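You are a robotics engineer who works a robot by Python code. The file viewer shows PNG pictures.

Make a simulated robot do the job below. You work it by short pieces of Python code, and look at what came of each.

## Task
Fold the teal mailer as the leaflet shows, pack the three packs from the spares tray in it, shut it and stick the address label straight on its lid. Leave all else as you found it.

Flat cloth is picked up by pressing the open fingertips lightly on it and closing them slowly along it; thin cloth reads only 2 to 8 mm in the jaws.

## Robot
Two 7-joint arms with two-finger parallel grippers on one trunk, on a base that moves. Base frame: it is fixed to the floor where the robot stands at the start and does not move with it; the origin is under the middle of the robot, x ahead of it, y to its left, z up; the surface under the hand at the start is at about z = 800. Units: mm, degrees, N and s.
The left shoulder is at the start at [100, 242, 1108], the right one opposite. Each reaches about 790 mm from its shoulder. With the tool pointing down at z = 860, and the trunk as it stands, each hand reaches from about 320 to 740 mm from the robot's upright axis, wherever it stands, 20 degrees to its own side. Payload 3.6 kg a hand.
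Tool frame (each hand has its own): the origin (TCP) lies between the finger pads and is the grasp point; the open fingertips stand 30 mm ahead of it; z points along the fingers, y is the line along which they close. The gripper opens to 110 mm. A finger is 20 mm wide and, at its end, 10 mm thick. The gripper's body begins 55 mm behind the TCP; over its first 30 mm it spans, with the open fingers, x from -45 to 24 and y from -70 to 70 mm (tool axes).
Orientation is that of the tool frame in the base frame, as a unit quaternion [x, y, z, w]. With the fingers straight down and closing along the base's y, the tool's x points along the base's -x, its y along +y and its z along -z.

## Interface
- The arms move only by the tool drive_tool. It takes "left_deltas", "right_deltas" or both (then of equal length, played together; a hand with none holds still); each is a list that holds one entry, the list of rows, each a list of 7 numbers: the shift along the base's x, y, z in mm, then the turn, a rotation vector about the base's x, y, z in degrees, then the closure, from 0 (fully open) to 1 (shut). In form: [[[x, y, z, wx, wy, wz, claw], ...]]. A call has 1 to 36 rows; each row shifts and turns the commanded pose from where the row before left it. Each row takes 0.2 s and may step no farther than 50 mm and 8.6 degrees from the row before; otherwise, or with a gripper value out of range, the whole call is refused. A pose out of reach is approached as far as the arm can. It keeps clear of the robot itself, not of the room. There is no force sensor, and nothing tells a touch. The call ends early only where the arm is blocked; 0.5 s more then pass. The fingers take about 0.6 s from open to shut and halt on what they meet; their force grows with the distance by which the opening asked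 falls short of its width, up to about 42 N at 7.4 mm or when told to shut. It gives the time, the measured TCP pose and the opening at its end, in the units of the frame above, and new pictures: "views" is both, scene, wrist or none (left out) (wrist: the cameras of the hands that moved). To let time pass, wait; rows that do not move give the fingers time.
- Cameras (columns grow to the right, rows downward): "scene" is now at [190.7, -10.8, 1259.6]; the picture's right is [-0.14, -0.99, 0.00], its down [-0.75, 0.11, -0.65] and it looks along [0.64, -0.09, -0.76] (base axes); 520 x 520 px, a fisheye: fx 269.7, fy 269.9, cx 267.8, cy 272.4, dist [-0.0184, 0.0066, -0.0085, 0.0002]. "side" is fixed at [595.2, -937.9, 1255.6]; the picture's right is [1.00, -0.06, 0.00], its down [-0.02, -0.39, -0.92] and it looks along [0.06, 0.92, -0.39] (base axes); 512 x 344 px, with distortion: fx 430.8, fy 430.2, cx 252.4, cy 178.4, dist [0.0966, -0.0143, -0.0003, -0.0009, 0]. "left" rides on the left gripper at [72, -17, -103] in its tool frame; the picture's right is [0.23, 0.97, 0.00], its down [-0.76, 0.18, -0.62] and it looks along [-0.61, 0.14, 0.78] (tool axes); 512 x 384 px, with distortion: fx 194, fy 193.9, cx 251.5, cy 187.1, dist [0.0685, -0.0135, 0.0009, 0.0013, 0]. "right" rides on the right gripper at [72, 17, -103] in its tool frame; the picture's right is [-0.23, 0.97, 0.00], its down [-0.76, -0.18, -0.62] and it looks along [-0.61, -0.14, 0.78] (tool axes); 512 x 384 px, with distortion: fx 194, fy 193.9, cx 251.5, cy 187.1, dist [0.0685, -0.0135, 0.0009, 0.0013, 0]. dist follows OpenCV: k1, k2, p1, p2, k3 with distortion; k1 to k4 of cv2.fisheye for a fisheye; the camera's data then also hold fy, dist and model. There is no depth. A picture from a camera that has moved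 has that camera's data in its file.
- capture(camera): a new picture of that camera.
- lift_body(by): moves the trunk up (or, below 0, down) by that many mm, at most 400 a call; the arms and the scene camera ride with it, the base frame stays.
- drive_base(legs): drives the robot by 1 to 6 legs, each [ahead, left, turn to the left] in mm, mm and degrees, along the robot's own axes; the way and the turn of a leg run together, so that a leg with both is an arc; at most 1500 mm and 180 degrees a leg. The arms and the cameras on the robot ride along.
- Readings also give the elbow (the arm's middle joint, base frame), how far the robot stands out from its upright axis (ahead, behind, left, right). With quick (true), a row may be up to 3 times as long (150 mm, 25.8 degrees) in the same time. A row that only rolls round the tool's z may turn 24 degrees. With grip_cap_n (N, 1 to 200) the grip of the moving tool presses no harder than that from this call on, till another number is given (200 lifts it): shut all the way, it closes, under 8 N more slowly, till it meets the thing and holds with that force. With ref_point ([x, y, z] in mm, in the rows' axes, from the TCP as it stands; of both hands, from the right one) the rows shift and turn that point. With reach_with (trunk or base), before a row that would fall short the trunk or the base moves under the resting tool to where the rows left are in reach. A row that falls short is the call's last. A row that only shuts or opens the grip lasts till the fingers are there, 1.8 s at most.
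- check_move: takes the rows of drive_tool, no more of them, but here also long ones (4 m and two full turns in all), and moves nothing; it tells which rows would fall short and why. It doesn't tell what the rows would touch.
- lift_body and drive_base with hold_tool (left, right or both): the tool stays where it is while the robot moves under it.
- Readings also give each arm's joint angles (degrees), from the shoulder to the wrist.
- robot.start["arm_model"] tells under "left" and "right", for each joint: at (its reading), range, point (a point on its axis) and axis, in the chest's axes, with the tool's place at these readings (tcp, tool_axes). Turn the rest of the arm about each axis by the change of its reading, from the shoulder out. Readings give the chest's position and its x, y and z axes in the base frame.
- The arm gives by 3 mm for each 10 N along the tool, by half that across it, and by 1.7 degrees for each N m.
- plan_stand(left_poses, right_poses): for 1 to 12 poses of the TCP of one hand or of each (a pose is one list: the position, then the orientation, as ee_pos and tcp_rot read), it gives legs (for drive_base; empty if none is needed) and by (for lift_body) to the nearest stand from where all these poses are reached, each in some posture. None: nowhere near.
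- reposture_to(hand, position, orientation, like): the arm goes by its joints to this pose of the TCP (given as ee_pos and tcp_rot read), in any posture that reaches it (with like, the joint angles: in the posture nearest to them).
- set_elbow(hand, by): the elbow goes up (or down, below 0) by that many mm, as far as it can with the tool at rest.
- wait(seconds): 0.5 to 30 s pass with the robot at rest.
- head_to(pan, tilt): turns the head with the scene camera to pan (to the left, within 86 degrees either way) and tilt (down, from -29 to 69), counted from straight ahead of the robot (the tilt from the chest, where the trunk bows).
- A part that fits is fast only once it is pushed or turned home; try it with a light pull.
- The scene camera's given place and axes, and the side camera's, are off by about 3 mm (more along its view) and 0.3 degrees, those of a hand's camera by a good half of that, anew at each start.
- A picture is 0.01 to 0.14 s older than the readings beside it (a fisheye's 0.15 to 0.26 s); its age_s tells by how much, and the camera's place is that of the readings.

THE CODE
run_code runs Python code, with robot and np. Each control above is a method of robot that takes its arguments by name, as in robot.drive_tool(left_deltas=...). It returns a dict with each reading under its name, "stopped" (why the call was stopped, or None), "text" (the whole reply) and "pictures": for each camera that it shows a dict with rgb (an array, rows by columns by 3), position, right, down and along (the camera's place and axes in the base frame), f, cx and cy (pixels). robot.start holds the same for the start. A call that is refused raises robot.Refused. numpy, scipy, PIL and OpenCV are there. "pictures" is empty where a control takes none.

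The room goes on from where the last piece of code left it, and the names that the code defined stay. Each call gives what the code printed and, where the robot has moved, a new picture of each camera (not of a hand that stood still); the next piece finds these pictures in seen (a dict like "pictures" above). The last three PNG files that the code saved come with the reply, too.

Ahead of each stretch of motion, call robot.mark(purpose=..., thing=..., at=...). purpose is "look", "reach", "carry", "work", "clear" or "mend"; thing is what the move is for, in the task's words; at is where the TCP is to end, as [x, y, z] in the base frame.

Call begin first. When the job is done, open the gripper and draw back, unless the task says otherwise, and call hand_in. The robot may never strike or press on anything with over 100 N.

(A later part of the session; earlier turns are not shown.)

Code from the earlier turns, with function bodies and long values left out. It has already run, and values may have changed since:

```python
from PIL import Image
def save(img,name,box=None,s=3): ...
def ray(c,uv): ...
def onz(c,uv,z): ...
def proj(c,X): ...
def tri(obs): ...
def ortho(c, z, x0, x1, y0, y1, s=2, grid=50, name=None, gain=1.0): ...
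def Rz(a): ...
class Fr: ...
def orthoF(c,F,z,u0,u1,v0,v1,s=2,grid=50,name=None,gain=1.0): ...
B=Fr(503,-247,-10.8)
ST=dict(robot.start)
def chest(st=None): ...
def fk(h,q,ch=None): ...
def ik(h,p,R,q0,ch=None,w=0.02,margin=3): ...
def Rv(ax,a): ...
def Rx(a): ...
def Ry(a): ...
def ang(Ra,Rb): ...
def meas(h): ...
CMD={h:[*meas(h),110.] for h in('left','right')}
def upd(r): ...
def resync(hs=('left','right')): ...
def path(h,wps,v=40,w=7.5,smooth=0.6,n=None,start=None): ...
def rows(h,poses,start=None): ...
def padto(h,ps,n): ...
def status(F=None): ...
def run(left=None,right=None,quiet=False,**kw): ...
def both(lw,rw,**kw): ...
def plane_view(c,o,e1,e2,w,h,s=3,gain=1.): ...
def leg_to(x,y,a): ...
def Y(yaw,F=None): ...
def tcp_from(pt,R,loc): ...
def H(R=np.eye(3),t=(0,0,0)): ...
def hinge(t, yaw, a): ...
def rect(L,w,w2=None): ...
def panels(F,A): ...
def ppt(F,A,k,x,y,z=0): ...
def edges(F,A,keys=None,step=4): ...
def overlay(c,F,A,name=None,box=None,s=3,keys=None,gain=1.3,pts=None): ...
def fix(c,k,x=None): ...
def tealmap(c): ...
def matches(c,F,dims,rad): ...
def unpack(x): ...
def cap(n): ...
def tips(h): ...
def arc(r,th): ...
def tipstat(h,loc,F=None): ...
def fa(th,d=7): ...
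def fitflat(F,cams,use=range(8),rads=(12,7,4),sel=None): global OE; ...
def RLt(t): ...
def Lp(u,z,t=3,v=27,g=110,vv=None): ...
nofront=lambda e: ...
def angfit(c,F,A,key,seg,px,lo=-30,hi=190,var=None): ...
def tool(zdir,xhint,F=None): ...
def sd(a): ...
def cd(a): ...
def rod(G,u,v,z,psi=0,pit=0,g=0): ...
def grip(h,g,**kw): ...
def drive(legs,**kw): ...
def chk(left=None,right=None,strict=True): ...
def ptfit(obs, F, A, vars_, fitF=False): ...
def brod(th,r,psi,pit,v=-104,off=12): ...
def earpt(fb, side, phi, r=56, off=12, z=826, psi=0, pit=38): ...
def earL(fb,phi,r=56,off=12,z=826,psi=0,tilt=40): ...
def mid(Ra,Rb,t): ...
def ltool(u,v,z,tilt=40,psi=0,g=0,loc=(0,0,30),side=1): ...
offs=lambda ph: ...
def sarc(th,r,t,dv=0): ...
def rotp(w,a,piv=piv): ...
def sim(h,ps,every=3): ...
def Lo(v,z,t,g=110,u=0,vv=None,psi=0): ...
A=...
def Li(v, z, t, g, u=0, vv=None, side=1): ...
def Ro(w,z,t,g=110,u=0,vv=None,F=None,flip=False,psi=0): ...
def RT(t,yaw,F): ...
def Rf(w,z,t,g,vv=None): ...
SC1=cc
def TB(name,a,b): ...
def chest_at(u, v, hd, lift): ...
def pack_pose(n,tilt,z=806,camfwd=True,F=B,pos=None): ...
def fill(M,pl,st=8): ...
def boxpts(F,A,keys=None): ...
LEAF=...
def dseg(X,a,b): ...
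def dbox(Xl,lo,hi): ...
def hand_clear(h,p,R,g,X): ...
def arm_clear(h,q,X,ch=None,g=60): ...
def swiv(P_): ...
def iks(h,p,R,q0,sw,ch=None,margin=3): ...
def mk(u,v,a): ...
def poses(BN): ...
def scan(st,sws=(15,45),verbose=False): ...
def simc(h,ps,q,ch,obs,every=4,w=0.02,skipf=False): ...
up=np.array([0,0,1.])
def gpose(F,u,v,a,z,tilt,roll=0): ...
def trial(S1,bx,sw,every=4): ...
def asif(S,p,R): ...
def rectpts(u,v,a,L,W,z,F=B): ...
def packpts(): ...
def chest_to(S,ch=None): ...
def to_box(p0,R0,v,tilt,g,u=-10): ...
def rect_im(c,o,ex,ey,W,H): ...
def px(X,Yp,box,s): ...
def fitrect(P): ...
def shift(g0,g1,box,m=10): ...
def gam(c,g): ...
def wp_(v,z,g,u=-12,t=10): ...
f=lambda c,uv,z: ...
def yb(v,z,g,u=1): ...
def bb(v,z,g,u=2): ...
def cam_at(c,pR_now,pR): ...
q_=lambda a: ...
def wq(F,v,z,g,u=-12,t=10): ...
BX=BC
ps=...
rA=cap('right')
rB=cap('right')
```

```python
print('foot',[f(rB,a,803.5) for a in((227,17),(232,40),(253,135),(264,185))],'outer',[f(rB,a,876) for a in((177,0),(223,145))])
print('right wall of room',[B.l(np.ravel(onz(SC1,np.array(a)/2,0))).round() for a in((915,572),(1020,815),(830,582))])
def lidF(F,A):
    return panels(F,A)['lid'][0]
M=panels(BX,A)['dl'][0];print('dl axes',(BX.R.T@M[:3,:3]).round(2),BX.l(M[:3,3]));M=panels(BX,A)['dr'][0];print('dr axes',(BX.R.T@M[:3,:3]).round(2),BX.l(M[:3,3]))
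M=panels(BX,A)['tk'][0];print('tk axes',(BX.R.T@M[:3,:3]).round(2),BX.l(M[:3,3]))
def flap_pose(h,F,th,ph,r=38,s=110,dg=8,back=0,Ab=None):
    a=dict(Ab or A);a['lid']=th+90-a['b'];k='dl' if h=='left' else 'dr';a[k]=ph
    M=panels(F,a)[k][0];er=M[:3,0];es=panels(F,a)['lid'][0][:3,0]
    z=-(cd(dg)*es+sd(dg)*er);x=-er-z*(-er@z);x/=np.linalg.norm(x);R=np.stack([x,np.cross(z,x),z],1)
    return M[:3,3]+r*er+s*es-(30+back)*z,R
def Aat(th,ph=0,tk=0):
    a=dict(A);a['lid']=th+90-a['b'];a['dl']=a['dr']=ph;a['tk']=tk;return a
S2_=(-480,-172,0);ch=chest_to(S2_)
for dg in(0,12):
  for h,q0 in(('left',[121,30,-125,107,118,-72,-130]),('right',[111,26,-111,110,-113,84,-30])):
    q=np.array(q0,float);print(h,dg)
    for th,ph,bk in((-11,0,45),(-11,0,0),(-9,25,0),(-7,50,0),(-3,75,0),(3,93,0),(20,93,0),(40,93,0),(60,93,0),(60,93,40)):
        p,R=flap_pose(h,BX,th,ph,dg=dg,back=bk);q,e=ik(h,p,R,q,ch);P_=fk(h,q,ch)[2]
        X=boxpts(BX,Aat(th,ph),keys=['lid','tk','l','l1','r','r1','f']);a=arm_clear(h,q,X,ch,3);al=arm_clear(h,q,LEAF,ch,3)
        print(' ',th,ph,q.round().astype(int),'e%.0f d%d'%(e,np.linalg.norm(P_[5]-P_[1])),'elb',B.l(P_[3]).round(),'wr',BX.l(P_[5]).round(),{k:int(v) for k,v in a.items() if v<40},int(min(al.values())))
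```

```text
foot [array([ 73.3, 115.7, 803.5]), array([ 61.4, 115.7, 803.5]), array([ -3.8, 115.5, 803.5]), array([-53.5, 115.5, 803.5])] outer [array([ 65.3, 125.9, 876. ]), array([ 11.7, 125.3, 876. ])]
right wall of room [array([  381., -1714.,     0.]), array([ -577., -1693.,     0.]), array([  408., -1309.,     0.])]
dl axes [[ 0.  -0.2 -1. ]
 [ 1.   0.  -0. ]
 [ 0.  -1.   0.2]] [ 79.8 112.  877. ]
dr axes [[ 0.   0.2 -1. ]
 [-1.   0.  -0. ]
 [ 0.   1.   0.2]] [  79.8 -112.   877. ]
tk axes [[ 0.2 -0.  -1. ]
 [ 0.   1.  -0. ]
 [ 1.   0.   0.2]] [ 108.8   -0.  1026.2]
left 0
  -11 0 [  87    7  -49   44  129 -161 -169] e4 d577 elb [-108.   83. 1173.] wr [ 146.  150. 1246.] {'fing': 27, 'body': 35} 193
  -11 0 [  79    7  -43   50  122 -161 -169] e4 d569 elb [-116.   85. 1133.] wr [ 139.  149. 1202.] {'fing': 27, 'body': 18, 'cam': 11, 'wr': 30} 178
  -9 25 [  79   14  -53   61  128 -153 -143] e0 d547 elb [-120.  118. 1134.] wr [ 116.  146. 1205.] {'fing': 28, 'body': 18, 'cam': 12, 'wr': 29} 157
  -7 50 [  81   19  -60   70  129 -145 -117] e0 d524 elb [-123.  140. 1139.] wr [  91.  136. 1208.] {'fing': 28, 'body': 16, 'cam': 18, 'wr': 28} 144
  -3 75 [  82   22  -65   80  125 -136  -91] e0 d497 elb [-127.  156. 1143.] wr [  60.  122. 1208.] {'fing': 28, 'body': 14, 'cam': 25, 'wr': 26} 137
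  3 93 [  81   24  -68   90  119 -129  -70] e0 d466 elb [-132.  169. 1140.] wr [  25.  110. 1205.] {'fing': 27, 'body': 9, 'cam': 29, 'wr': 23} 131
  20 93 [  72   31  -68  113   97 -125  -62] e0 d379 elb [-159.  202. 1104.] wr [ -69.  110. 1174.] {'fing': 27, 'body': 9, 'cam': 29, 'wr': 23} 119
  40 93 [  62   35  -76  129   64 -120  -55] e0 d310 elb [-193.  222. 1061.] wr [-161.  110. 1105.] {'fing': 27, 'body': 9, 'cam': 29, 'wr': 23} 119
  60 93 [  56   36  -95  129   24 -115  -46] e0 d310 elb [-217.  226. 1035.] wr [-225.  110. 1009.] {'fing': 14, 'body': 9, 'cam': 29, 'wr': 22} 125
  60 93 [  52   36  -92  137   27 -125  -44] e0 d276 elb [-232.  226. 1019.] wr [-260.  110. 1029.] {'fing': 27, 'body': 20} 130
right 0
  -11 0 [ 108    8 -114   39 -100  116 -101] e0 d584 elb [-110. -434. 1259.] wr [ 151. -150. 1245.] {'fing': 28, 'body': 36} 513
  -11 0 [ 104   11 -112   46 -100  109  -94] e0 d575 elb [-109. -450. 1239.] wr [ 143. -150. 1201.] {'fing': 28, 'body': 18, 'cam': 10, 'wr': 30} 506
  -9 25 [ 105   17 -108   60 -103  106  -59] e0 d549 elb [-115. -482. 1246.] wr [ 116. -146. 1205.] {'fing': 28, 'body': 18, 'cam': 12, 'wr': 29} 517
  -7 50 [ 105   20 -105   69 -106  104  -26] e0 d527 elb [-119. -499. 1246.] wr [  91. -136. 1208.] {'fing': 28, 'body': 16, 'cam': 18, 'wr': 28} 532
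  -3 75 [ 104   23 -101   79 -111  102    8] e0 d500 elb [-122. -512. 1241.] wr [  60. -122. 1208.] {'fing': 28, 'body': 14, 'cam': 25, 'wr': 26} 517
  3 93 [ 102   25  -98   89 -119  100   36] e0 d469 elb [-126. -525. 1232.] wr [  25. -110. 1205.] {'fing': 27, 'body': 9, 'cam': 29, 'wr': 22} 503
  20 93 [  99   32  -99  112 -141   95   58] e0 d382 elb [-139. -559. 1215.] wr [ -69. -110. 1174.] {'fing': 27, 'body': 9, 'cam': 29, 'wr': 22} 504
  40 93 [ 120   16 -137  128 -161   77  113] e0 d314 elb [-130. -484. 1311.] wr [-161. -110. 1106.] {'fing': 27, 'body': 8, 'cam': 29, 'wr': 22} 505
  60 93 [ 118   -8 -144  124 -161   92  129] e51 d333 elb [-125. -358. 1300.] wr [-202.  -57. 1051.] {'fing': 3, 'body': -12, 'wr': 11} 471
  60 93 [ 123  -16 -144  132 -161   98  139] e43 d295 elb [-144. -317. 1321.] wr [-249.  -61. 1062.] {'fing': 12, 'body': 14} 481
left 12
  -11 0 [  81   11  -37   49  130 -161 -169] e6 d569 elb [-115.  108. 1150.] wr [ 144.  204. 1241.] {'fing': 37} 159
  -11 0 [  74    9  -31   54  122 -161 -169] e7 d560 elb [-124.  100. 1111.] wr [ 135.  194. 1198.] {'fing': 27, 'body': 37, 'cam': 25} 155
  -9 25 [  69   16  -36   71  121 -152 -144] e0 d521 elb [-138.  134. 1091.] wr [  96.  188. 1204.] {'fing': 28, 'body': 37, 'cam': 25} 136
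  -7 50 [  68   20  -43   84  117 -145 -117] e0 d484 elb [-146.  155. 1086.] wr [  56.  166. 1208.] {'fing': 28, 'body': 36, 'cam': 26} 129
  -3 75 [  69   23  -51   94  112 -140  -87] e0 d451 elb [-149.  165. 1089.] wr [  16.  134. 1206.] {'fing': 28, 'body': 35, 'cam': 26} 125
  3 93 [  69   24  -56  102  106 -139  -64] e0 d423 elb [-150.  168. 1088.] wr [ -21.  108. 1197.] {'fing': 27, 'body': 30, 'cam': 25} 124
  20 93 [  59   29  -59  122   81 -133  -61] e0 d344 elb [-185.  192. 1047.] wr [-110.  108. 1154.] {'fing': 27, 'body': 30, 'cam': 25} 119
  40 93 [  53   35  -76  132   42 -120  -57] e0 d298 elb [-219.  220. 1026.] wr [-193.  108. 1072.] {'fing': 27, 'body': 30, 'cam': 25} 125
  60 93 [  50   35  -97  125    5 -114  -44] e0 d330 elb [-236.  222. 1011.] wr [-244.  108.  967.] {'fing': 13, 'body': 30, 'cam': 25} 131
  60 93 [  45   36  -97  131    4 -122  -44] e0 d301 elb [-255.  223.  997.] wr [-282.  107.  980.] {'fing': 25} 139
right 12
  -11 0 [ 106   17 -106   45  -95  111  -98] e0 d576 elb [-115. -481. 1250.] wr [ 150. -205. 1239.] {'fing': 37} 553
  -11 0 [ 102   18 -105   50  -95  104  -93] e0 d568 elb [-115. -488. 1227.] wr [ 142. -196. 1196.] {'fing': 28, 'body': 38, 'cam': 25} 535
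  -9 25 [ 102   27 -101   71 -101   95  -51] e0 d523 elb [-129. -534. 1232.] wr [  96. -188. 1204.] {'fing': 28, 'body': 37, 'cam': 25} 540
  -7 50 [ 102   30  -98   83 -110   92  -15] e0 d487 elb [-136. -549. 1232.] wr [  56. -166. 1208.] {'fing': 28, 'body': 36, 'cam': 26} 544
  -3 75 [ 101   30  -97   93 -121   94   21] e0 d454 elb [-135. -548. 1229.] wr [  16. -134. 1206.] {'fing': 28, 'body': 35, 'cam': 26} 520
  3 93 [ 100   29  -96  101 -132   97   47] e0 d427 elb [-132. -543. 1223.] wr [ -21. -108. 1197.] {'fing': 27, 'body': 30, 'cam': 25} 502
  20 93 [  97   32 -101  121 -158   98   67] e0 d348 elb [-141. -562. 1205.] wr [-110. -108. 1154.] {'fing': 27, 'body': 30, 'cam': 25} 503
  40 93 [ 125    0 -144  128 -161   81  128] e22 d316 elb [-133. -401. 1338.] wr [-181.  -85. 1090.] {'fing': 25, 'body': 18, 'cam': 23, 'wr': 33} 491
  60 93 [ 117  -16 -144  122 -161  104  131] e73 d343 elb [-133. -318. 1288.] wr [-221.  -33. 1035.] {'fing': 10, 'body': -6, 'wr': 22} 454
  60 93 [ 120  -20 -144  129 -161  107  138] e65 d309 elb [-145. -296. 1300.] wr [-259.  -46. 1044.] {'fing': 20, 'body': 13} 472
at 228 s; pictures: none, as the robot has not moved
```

```python
def flap_pose(h,F,th,ph,r=45,s=108,dg=12,back=0):
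    a=Aat(th,ph);k='dl' if h=='left' else 'dr';P=panels(F,a)
    M=P[k][0];er=M[:3,0];es=P['lid'][0][:3,0]
    z=-(cd(dg)*es+sd(dg)*er);xh=er if h=='left' else -er;x=xh-z*(xh@z);x/=np.linalg.norm(x);R=np.stack([x,np.cross(z,x),z],1)
    return M[:3,3]+r*er+s*es-(30+back)*z,R
def tuck_pose(F,th,ph,r=42,v=-87,back=0,sx=-1,lean=0):
    M=panels(F,Aat(th,90,ph))['tk'][0];er=M[:3,0];ev=F.R[:,1]
    z=cd(lean)*ev-sd(lean)*er;x=sx*er-z*(sx*er@z);x/=np.linalg.norm(x);R=np.stack([x,np.cross(z,x),z],1)
    return M[:3,3]+r*er+v*ev-(30+back)*z,R
FOLD=[(-11,0),(-10,15),(-9,30),(-8,45),(-6,60),(-3,75),(2,88),(9,93),(17,93),(26,93)]
def simd(h,ps,q,ch,every=3,X=None):
    for i,(p,R,g) in enumerate(ps):
        q,e=ik(h,p,R,q,ch);P_=fk(h,q,ch)[2]
        if i%every==0 or i==len(ps)-1 or e>1:
            s='' if X is None else {k:int(v) for k,v in arm_clear(h,q,X,ch,g).items() if v<30}
            print(' ',i,BX.l(p).round(),q.round().astype(int),'e%.0f d%d'%(e,np.linalg.norm(P_[5]-P_[1])),'elb',B.l(P_[3]).round(),s)
    return q
ch=chest_to(S2_);X0=boxpts(BX,Aat(-11))
# right: lift out now
p,R,g=CMD['right'];pz=p+up*75
qR,e=ik('right',pz,R,np.array(ST['right_joint angles']));stR=[*fk('right',qR,ch)[:2],30];print('right after drive',BX.l(stR[0]))
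qL=np.array(ST['left_joint angles']);stL=[*fk('left',qL,ch)[:2],30];print('left after drive',BX.l(stL[0]))
for h,q,st in(('left',qL,stL),('right',qR,stR)):
    print(h);a=flap_pose(h,BX,-11,0,back=50);sg=1 if h=='left' else -1
    w=([(BX.w([-130,-470,1020]),mid(st[1],a[1],.55),24)] if h=='right' else [])+[(a[0]+BX.R[:,1]*sg*25-BX.R[:,0]*30+up*5,a[1],24),(*a,24),(*flap_pose(h,BX,-11,0),24,20)]
    ps=path(h,w,start=st);q=simd(h,ps,q,ch,4,X0)
    ps=path(h,[(*flap_pose(h,BX,*t),3) for t in FOLD[1:]],start=ps[-1]);q=simd(h,ps,q,ch,4)
    if h=='right':
      for sx in(-1,1):
        print('tuck',sx);X1=boxpts(BX,Aat(26,86))
        b=flap_pose(h,BX,26,93,back=45);t0=tuck_pose(BX,26,0,back=45,sx=sx)
        p2=path(h,[(*b,20),(b[0]-BX.R[:,1]*55+up*15,mid(b[1],t0[1],.3),22),(*t0,24),(*tuck_pose(BX,26,0,sx=sx),24)],start=ps[-1]);q2=simd(h,p2,q,ch,4,X1)
        p2=path(h,[(*tuck_pose(BX,*t,sx=sx),3) for t in((26,20),(27,40),(29,60),(33,80),(42,95),(55,102),(67,102))],start=p2[-1]);simd(h,p2,q2,ch,4)
```

```text
right after drive [-510.  -666.1  930.3]
left after drive [-103.5  249.7 1047.7]
left
  0 [ -97.  248. 1048.] [ 121   60 -112  125  128  -98   78] e0 d327 elb [-248.  320. 1274.] {}
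  4 [ -30.  230. 1054.] [ 112   52 -103  108  134  -98   41] e0 d401 elb [-211.  294. 1260.] {}
  8 [  40.  211. 1061.] [ 105   41  -96   83  142 -107    6] e0 d487 elb [-166.  247. 1242.] {}
  12 [ 110.  174. 1052.] [ 100   21  -91   49  147 -118  -21] e0 d570 elb [-118.  150. 1225.] {'fing': 21}
  15 [ 106.  163. 1012.] [  96   21  -91   51  142 -112  -22] e0 d566 elb [-117.  149. 1204.] {'fing': 11}
  0 [ 103.  163. 1012.] [  96   22  -91   54  141 -110  -19] e0 d560 elb [-119.  157. 1205.] 
  4 [  75.  155. 1017.] [101  31 -98  76 133 -95  15] e0 d509 elb [-136.  199. 1226.] 
  8 [  49.  137. 1018.] [ 107   32 -106   90  123  -86   53] e0 d464 elb [-142.  206. 1253.] 
  12 [  20.  113. 1010.] [ 113   29 -113  105  106  -79   98] e0 d411 elb [-142.  194. 1279.] 
  16 [-26. 109. 978.] [ 108   30 -120  127   70  -89  140] e0 d320 elb [-137.  196. 1253.] 
right
  0 [-496. -659.  934.] [  69  143 -113  105  -83   43  -20] e0 d412 elb [-633. -625. 1311.] {}
  4 [-364. -591.  965.] [ 60 136 -95 120 -89  49 -19] e0 d349 elb [-585. -655. 1334.] {}
  8 [-227. -520.  997.] [ 53 119 -69 122 -94  67 -26] e0 d343 elb [-504. -704. 1309.] {}
  12 [-102. -435. 1026.] [  54   87  -46  111 -115  105  -46] e0 d387 elb [-379. -729. 1201.] {}
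  16 [  -5. -312. 1046.] [  78   56  -60   95 -130  126  -70] e0 d448 elb [-230. -663. 1162.] {}
  20 [  93. -193. 1062.] [  93   25  -74   58 -131  129 -100] e0 d553 elb [-126. -527. 1199.] {}
  24 [ 106. -163. 1012.] [  89   19  -73   50 -132  122 -100] e0 d567 elb [-117. -492. 1174.] {'fing': 11, 'cam': 24}
  0 [ 103. -163. 1012.] [  88   20  -72   53 -132  122  -95] e0 d562 elb [-119. -499. 1171.] 
  4 [  75. -155. 1017.] [  81   26  -64   75 -142  122  -55] e0 d510 elb [-136. -534. 1144.] 
  8 [  49. -137. 1018.] [  76   27  -60   90 -155  126  -19] e0 d466 elb [-144. -537. 1122.] 
  12 [  20. -113. 1010.] [  78   28  -69  104 -161  122   24] e0 d415 elb [-145. -543. 1127.] 
  16 [ -26. -109.  978.] [ 109   27 -120  126 -161   89   89] e0 d324 elb [-134. -538. 1258.] 
tuck -1
  0 [ -35. -109.  990.] [ 111   27 -120  128 -160   90   89] e0 d314 elb [-136. -540. 1267.] {'fing': -3}
  4 [ -54. -142. 1023.] [ 109   48 -108  132 -137   75   83] e0 d298 elb [-193. -631. 1251.] {}
  8 [ -46. -164. 1032.] [ 100   60  -98  122 -100   59   67] e0 d344 elb [-240. -675. 1217.] {}
  12 [ -30. -163. 1040.] [ 87  61 -88 108 -66  57  49] e0 d401 elb [-247. -678. 1180.] {'fing': 26}
  16 [ -14. -162. 1047.] [ 72  58 -79  96 -40  63  36] e0 d445 elb [-247. -669. 1137.] {'fing': 21}
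  20 [  -5. -117. 1051.] [ 66  51 -75  94 -28  58  37] e0 d452 elb [-231. -645. 1105.] {'fing': 11}
  0 [  -7. -117. 1050.] [ 65  52 -74  94 -28  58  34] e0 d451 elb [-233. -646. 1103.] 
  4 [ -23. -117. 1035.] [ 58  52 -68  97 -33  57   8] e0 d442 elb [-248. -648. 1084.] 
  8 [ -35. -117. 1013.] [ 50  51 -62  97 -38  58 -21] e0 d441 elb [-262. -645. 1063.] 
  12 [ -43. -117.  985.] [ 43  49 -57  95 -44  61 -52] e0 d448 elb [-274. -636. 1039.] 
  16 [ -55. -117.  946.] [ 36  45 -52  92 -49  64 -85] e0 d459 elb [-290. -625. 1014.] 
  20 [ -68. -117.  895.] [  30   41  -50   86  -54   69 -116] e0 d480 elb [-305. -608.  990.] 
tuck 1
  0 [ -35. -109.  989.] [ 111   27 -120  128 -160   90   89] e0 d314 elb [-136. -539. 1266.] {'fing': -3}
  3 [ -54. -132. 1020.] [ 133   26 -140  139 -161   67  107] e12 d266 elb [-173. -538. 1364.] {}
  4 [ -54. -144. 1023.] [ 122   45 -128  140 -161   67   82] e23 d262 elb [-196. -622. 1296.] {}
  5 [ -54. -155. 1026.] [  82   63  -87  140 -161   67   49] e24 d259 elb [-256. -682. 1169.] {}
  6 [ -52. -162. 1029.] [  35   58  -39  141 -161   68   22] e16 d257 elb [-316. -674. 1062.] {}
  7 [ -49. -164. 1031.] [  20   48  -23  140 -161   67    5] e4 d259 elb [-346. -644. 1006.] {}
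  8 [ -44. -163. 1033.] [  18   50  -22  138 -154   58    0] e0 d269 elb [-354. -649. 1009.] {}
  12 [ -27. -163. 1041.] [ 20  50 -21 121 -93  41 -62] e0 d346 elb [-349. -653. 1016.] {'fing': 29}
  16 [ -10. -162. 1049.] [  31   40  -22   98  -74   74 -115] e0 d436 elb [-295. -612.  998.] {'fing': 26}
  19 [  -5. -117. 1051.] [  37   34  -27   94  -76   78 -121] e0 d452 elb [-265. -582.  994.] {'fing': 11}
  0 [  -7. -117. 1050.] [  37   34  -27   94  -76   78 -124] e0 d451 elb [-266. -582.  992.] 
  4 [ -23. -117. 1035.] [  32   34  -25   97  -78   78 -153] e0 d442 elb [-283. -581.  981.] 
  7 [ -32. -117. 1019.] [  26   28  -16  101  -90   82 -169] e12 d428 elb [-304. -559.  956.] 
  8 [ -35. -117. 1013.] [  25   31  -18  104  -90   76 -169] e26 d413 elb [-311. -571.  960.] 
  9 [ -37. -117. 1006.] [  24   34  -21  108  -90   70 -169] e40 d399 elb [-315. -585.  968.] 
  10 [ -39. -117.  999.] [  25   38  -25  112  -90   62 -169] e53 d385 elb [-317. -602.  979.] 
  11 [ -41. -117.  992.] [  27   43  -31  115  -90   52 -169] e65 d372 elb [-317. -621.  995.] 
  12 [ -43. -117.  985.] [  30   49  -40  118  -90   41 -169] e75 d360 elb [-312. -640. 1018.] 
  13 [ -45. -117.  976.] [  38   54  -53  120  -90   27 -169] e83 d349 elb [-301. -658. 1048.] 
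  14 [ -48. -117.  967.] [  52   59  -74  122  -90   11 -169] e88 d343 elb [-283. -670. 1084.] 
  16 [ -55. -117.  946.] [  81   48 -119   92 -139  -61  -92] e0 d459 elb [-205. -633. 1135.] 
  20 [ -68. -117.  895.] [  71   46 -114   85 -142  -64 -117] e0 d480 elb [-212. -624. 1097.]
at 228 s; pictures: none, as the robot has not moved
```

```python
p,R,g=CMD['right']
robot.mark(purpose='clear',thing='teal mailer',at=[float(x) for x in p+up*90])
run(None,path('right',[(p+up*90-BX.R[:,0]*6,R,30)],v=30),quiet=True)
rC=cap('right');overlay(gam(rC,0.55),BX,None,'a.png',box=(150,0,512,230),s=3,gain=1.3)
robot.mark(purpose='reach',thing='teal mailer dust flaps',at=[float(x) for x in flap_pose('right',BX,-11,0)[0]])
t1=B.w([-505,320,0]);drive([leg_to(t1[0],t1[1],B.a)]);print('axis',B.l([*ST['robot x, y, heading'][:2],0]),ST['robot x, y, heading'][2]-B.a)
t1=B.w([-485,-172,0]);drive([leg_to(t1[0],t1[1],B.a)]);print('axis',B.l([*ST['robot x, y, heading'][:2],0]),ST['robot x, y, heading'][2]-B.a)
status()
c=cap('scene');s=cap('side')
overlay(c,BX,Aat(-11),'b.png',box=(130,150,350,380),s=4.5);overlay(s,BX,Aat(-11),'c.png',box=(20,110,280,344),s=4)
```

```text
axis [-506.1  315.6    0. ] -0.6999999999999993
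axis [-484.2 -167.9    0. ] 0.10000000000000142
left tcp(F) [-102.6   87.8 1046.8] meas-cmd(F) [0. 0. 0.] rot err [0. 0. 0.] gap 31.8 q [ 121   60 -113  127  128  -98   82] elb [-255.  333. 1277.]
right tcp(F) [-507.1 -825.3  947.4] meas-cmd(F) [0. 0. 0.] rot err [0. 0. 0.] gap 30.3 q [  64  145 -113  105  -74   40  -23] elb [-625. -615. 1333.]
t 235.4 base [-4.1, -321.2, -10.7] chest [37.9, -330.1, 1213.5] stopped None
at 235 s; pictures: scene, right, left, side, a.png, b.png, c.png
```

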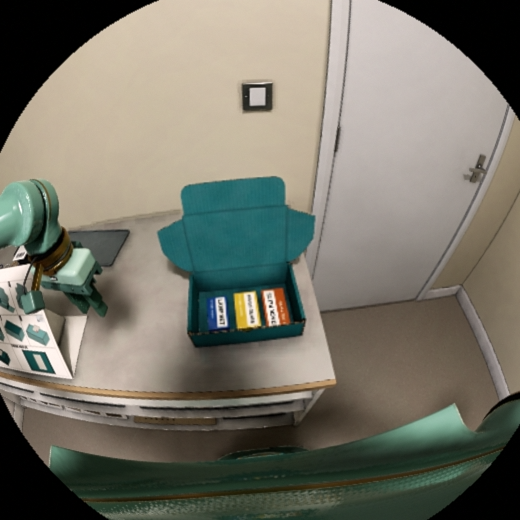

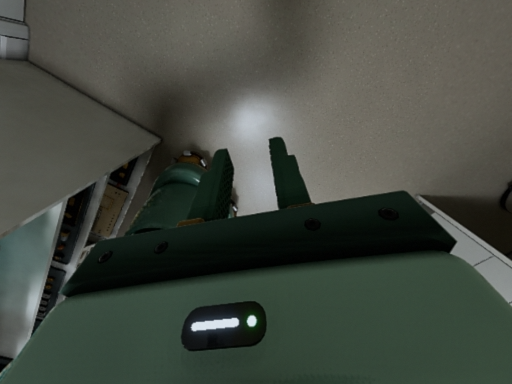

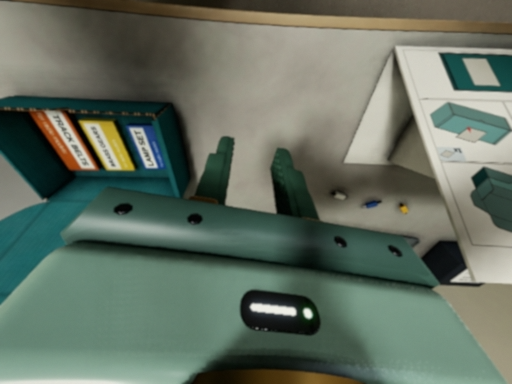

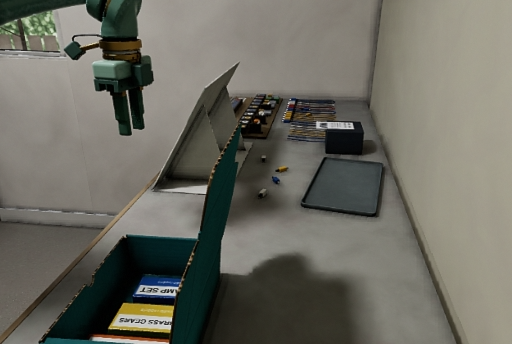

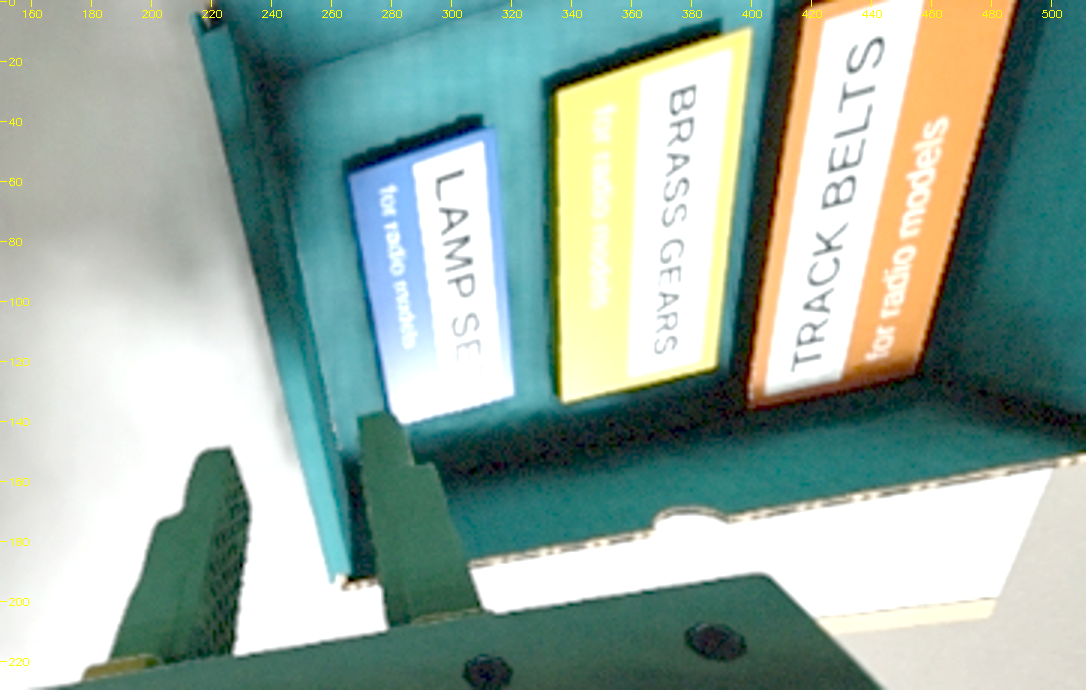

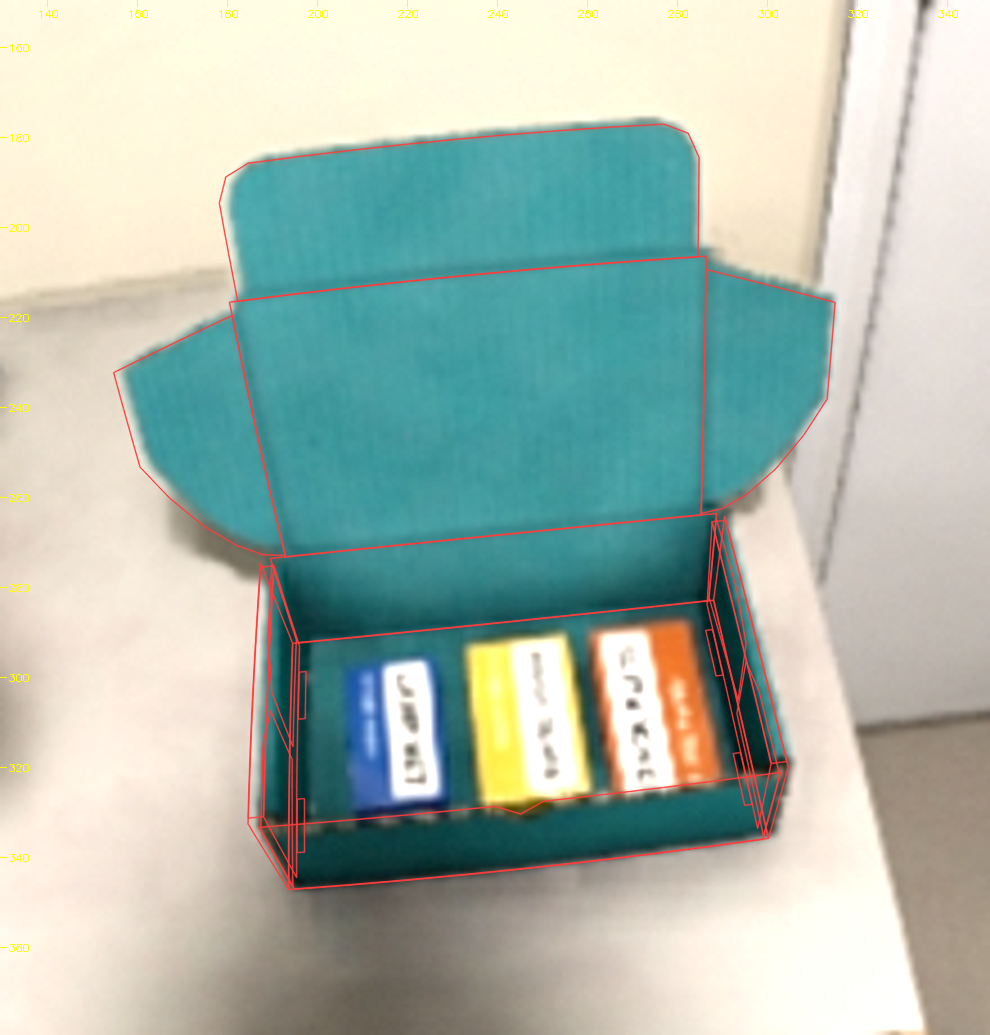

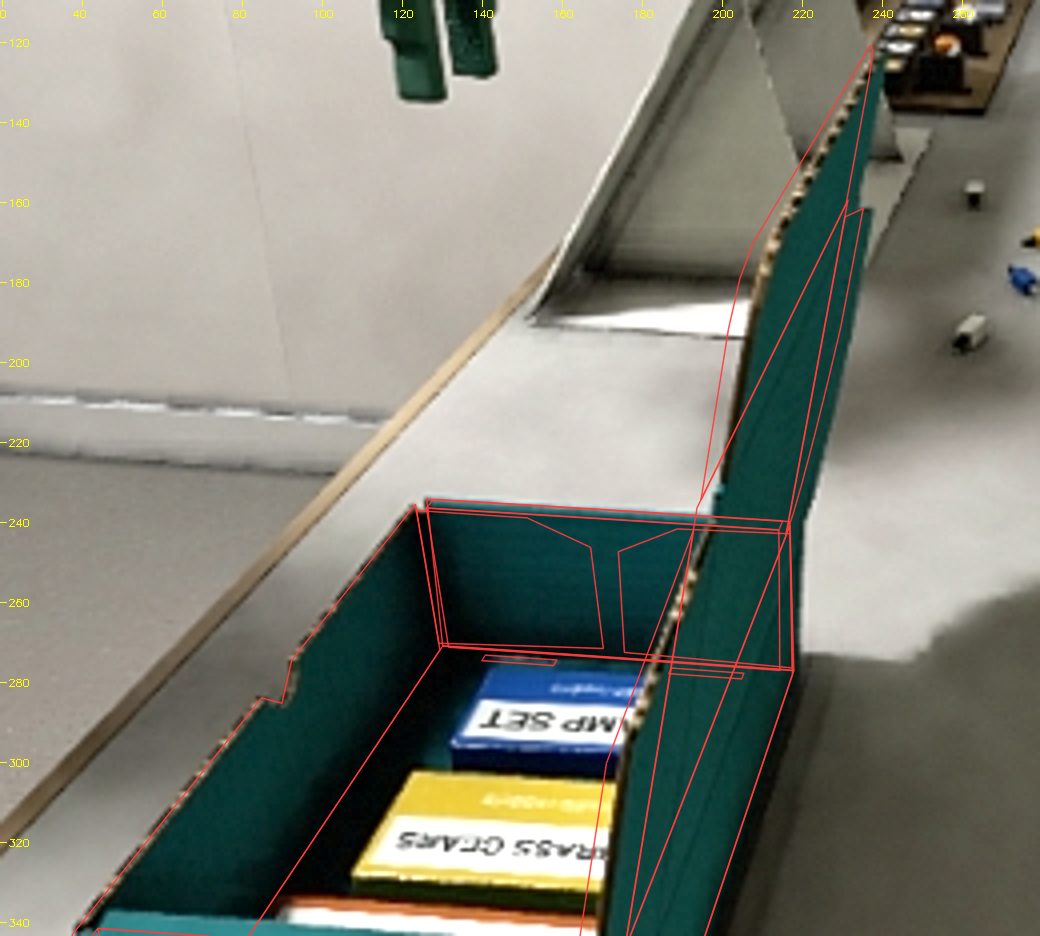

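```python
SC4=c;SD4=s;LW4=cap('left')
overlay(gam(c,0.8),BX,None,'a.png',box=(150,170,240,355),s=7,gain=1.1)
overlay(gam(c,0.8),BX,None,'b.png',box=(240,165,325,350),s=7,gain=1.1)
overlay(gam(s,0.7),BX,None,'c.png',box=(160,115,250,320),s=6.5,gain=1.2)
```

```text
at 235 s; pictures: a.png, b.png, c.png
```

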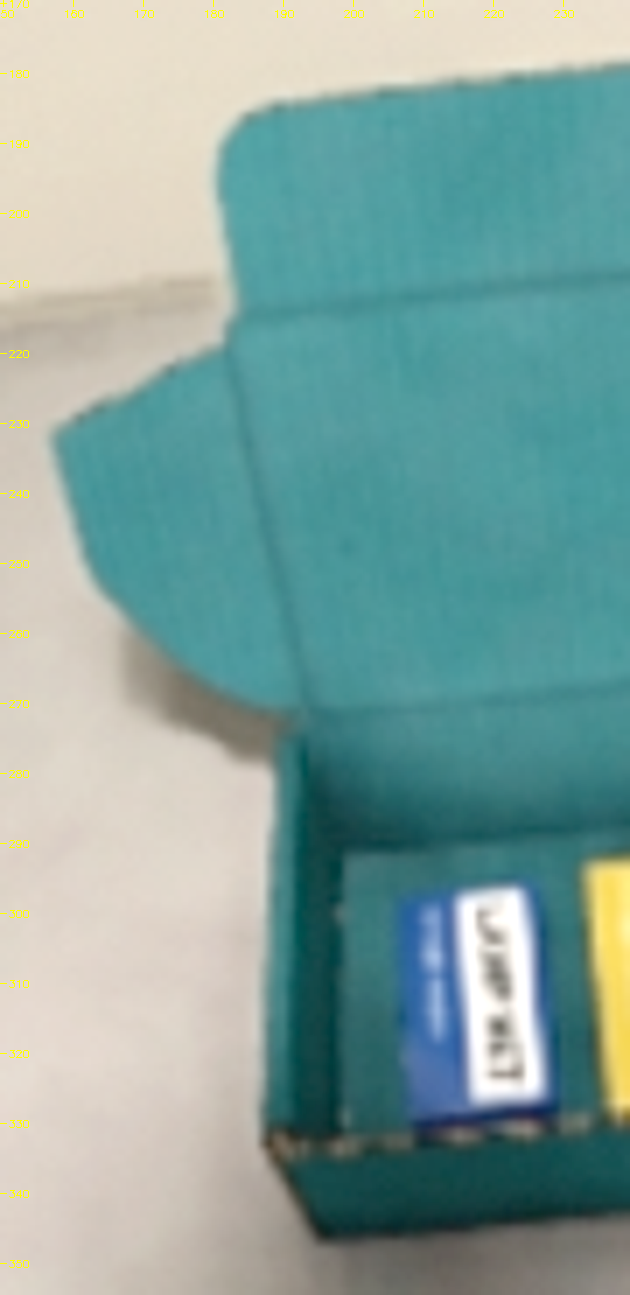

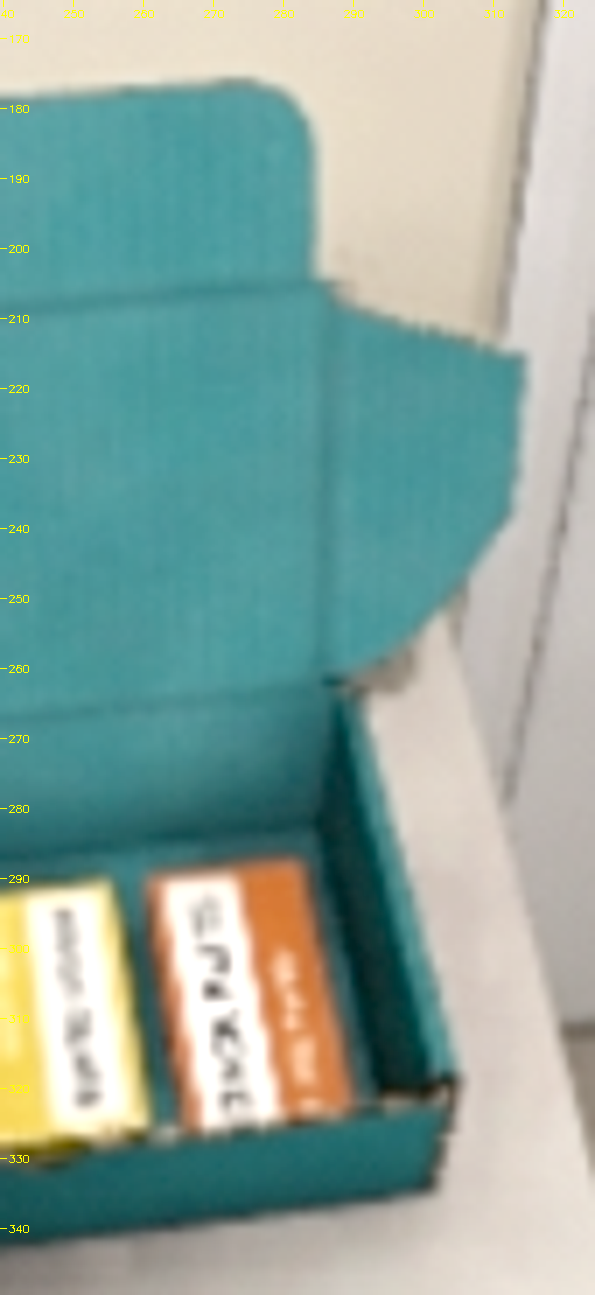

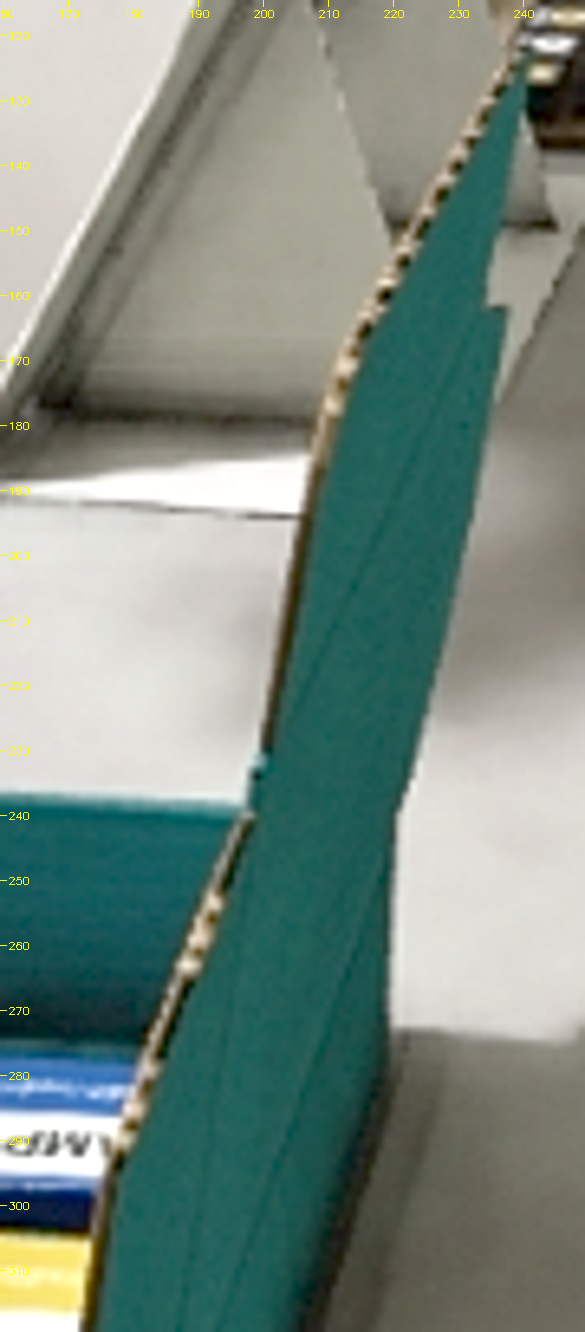

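```python
pa=lambda x,y:px(x,y,(150,170),7);pb_=lambda x,y:px(x,y,(240,165),7);pc=lambda x,y:px(x,y,(160,115),6.5)
pairs={'L flap top corner':(pa(52,431),pc(501,308)),'R flap top corner':(pb_(526,355),pc(118,1148)),'R flap root':(pb_(336,303),pc(246,815)),'R lid corner':(pb_(333,281),pc(259,760))}
T={}
for k,(a,b) in pairs.items():
    X,e=tri([(c,a),(s,b)]);T[k]=X;print(k,BX.l(X).round(1),e)
A_=Aat(-11)
obs=[(c,'f',(0,120.5),pa(317,1240)) ,(c,'f',(0,-120.5),pb_(436,1190))]
obs=[(c,'f',(0,-120.5),pa(317,1240)),(c,'f',(0,120.5),pb_(436,1190)),(c,'f',(73.5,-120.5),pa(275,1146)),(c,'f',(73.5,120.5),pb_(447,1096)),
 (c,'dl',(65,-123),pa(52,431)),(c,'dr',(65,123),pb_(526,355)),(s,'dl',(65,-123),pc(501,308)),(s,'dr',(65,123),pc(118,1148)),(s,'lid',(152,-112),pc(259,760)),(c,'lid',(152,-112),pb_(333,281)),(c,'lid',(152,112),pa(229,320)),(c,'lid',(0,112),pa(304,713)),(c,'lid',(0,-112),pb_(325,683)),(s,'b',(0,120.5),pc(383,1030))]
G,A2=ptfit(obs,BX,A_,['lid','b','f','dl','dr'],True);print(BX.l([G.o[0],G.o[1],0]),G.a-BX.a)
def inplane(c,uv,M):
    d=np.ravel(ray(c,np.array(uv,float)));n=M[:3,2];t=(M[:3,3]-c['position'])@n/(d@n);return (np.linalg.inv(M)@np.r_[c['position']+t*d,1])[:2].round(1)
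Ml=panels(G,A2)['lid'][0]
print('lid-plane coords (s,v):')
for n,a in(('hinge mid',pa(600,686)),('crease mid',pa(600,276)),('tuck tip',pa(600,66)),('tuck tip R',pb_(200,83)),('crease R',pb_(200,295)),('hinge R',pb_(200,696)),('Lroot',pa(226,346)),('Lcorner',pa(52,431)),('Rroot',pb_(338,304)),('Rcorner',pb_(526,355)),('Lcrease',pa(265,520)),('Rcrease',pb_(329,480)),('tuck side L',pa(230,250)),('tuck side R',pb_(315,220))): print(n,inplane(c,a,Ml))
```

```text
L flap top corner [106.1 172.2 998.6] [array([-0.1, -0.2]), array([-0.2,  0.3])]
R flap top corner [ 106.3 -174.  1002.7] [array([-1. , -1.1]), array([-2.7,  2.8])]
R flap root [ 111.7 -114.  1021.9] [array([-0.5, -0.6]), array([-1.1,  1.3])]
R lid corner [ 113.2 -112.4 1030.2] [array([-0.8, -1. ]), array([-1.7,  2. ])]
{'lid': -4.4, 'b': 85.6, 'f': 85.3, 'dl': -4.1, 'dr': 3.6} [ 3.6 -0.1  1.5] res [ 0.7  0.2 -2.8 -1.2 -1.   1.3 -0.1 -1.3 -3.2  0.4 -1.4  0.   1.  -0.8 -1.5  6.   0.   3.  -2.6  0.1 -3.4  1.5 -1.   0.4 -2.6 -1.3 -0.4  4.3]
[3.5 0.5 0. ] 1.4656109906346941
lid-plane coords (s,v):
hinge mid [-3.3  6.1]
crease mid [153.1  -7.8]
tuck tip [220. -13.]
tuck tip R [219.4 -78.1]
crease R [150.8 -76.9]
hinge R [ -4.3 -74.1]
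Lroot [145.6 106.8]
Lcorner [125.3 167.7]
Rroot [ 143.7 -119.5]
Rcorner [ 120.3 -181.7]
Lcrease [ 81.5 106.7]
Rcrease [  79.5 -118. ]
tuck side L [177.2  99.7]
tuck side R [ 172.9 -111.9]
at 235 s; pictures: none, as the robot has not moved
```

```python
A.update(b=88,f=88);A_=Aat(-11)
P=panels(BX,A_)
print([BX.l((P[k][0]@np.array([*xy,0,1.]))[:3]).round() for k,xy in(('f',(0,-120.5)),('b',(0,120.5)),('dl',(65,-123)),('dr',(65,123)),('lid',(152,112)))])
obs=[(c,'f',(0,-120.5),pa(317,1236)),(c,'f',(0,120.5),pb_(436,1186)),(c,'f',(73.5,-120.5),pa(277,1146)),(c,'f',(73.5,120.5),pb_(447,1096)),
 (c,'dl',(63,-123),pa(52,431)),(c,'dr',(63,123),pb_(526,355)),(s,'dl',(63,-123),pc(501,308)),(c,'lid',(152,-112),pb_(333,281)),(c,'lid',(152,112),pa(229,320)),(c,'lid',(0,112),pa(304,713)),(c,'lid',(0,-112),pb_(325,683)),(s,'dr',(63,123),pc(118,1148)),(s,'lid',(152,-112),pc(259,760))]
G,A2=ptfit(obs,BX,A_,['lid'],True);print(BX.l([G.o[0],G.o[1],0]),G.a-BX.a,'theta',A2['lid']+A2['b']-90)
BX=G;TH0=A2['lid']+A2['b']-90
X0=boxpts(BX,Aat(TH0))
W={}
for h in('left','right'):
    a=flap_pose(h,BX,TH0,0,back=42);sg=1 if h=='left' else -1
    W[h]=([(BX.w([-130,-470,1020]),mid(CMD[h][1],a[1],.55),24)] if h=='right' else [])+[(a[0]+BX.R[:,1]*sg*25-BX.R[:,0]*30+up*12,a[1],24),(*a,24,25)]
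L,R_=both(W['left'],W['right'],v=48)
for h,ps in(('left',L),('right',R_)): simd(h,ps,np.array(ST[h+'_joint angles']),chest(),6,X0)
chk(L,R_)
```

```text
[array([-78., 120., 802.]), array([ 78., 120., 802.]), array([105., 177., 998.]), array([ 105., -177.,  998.]), array([ 110.,  112., 1026.])]
{'lid': -8.1} [ 3.7 -0.3  0.7] res [ 0.3  0.1 -3.1 -0.  -1.7 -0.9 -0.7 -2.2 -2.1  0.8 -1.9 -0.1 -0.9 -0.4 -1.8  0.5 -2.6  1.  -0.5  0.8 -1.8 -0.1  0.2  6.6 -1.4  3.9]
[3.7 0.4 0. ] 0.7289194960678085 theta -10.0824826902234
  0 [-104.  260. 1047.] [ 121   60 -112  126  128  -98   80] e0 d323 elb [-254.  330. 1274.] {}
  6 [ -43.  239. 1053.] [ 113   53 -105  110  132  -97   47] e0 d390 elb [-220.  306. 1262.] {}
  12 [  25.  216. 1059.] [ 106   42  -97   88  139 -103   12] e0 d470 elb [-176.  263. 1246.] {}
  18 [  92.  189. 1060.] [ 101   26  -91   58  146 -116  -17] e0 d553 elb [-130.  184. 1230.] {'fing': 29}
  21 [ 112.  172. 1053.] [ 100   19  -90   46  146 -117  -21] e0 d575 elb [-119.  147. 1225.] {'fing': 23}
  0 [-509. -640.  950.] [  62  144 -112  107  -74   39  -23] e0 d404 elb [-620. -616. 1338.] {}
  6 [-286. -540.  991.] [ 47 128 -75 122 -85  53 -24] e0 d341 elb [-524. -673. 1348.] {}
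  12 [ -82. -408. 1030.] [  53   77  -38  106 -126  117  -55] e0 d406 elb [-341. -710. 1166.] {}
  18 [  68. -216. 1061.] [  89   32  -67   67 -136  132  -97] e0 d531 elb [-144. -553. 1182.] {}
  21 [ 112. -172. 1053.] [  93   17  -71   44 -137  129 -108] e0 d578 elb [-115. -475. 1198.] {'fing': 23}
check: 22 every row is in reach
at 235 s; pictures: scene, side
```

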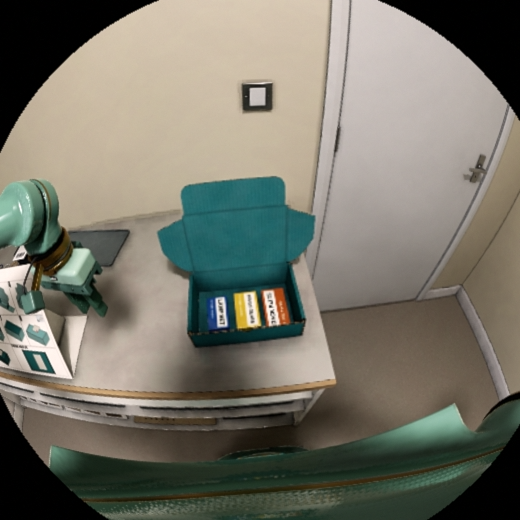

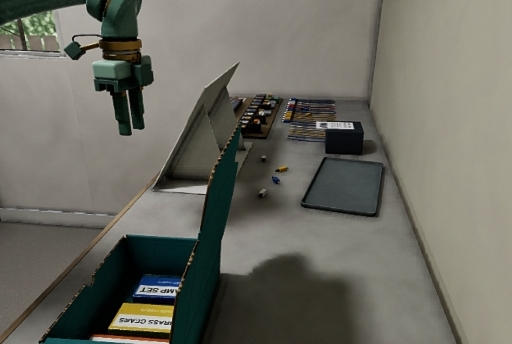

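```python
robot.mark(purpose='reach',thing='teal mailer dust flaps',at=[float(x) for x in flap_pose('right',BX,TH0,0)[0]])
run(L,R_)
lw=cap('left');rw=cap('right');s=cap('side')
ks=['lid','dl','dr','tk','b','l1','r1','f']
overlay(gam(lw,0.7),BX,Aat(TH0),'a.png',box=(130,0,400,240),s=4,keys=ks,pts=tips('left'));overlay(gam(rw,0.7),BX,Aat(TH0),'b.png',box=(110,0,380,240),s=4,keys=ks,pts=tips('right'))
```

```text
left tcp(F) [ 121.     2.6 1052.1] meas-cmd(F) [ 2.1  0.8 -0.5] rot err [-0.1  0.1  0.1] gap 24.5 q [  99   19  -89   46  146 -118  -21] elb [-116.  146. 1222.]
right tcp(F) [ 121.5 -342.5 1054.5] meas-cmd(F) [-1.7 -0.4  1.9] rot err [-0.   0.   0.1] gap 24.1 q [  93   18  -72   45 -135  129 -107] elb [-114. -478. 1200.]
t 240.5 base [-4.1, -320.9, -10.7] chest [38.4, -329.9, 1215.2] stopped None
at 240 s; pictures: scene, right, left, side, a.png, b.png
```

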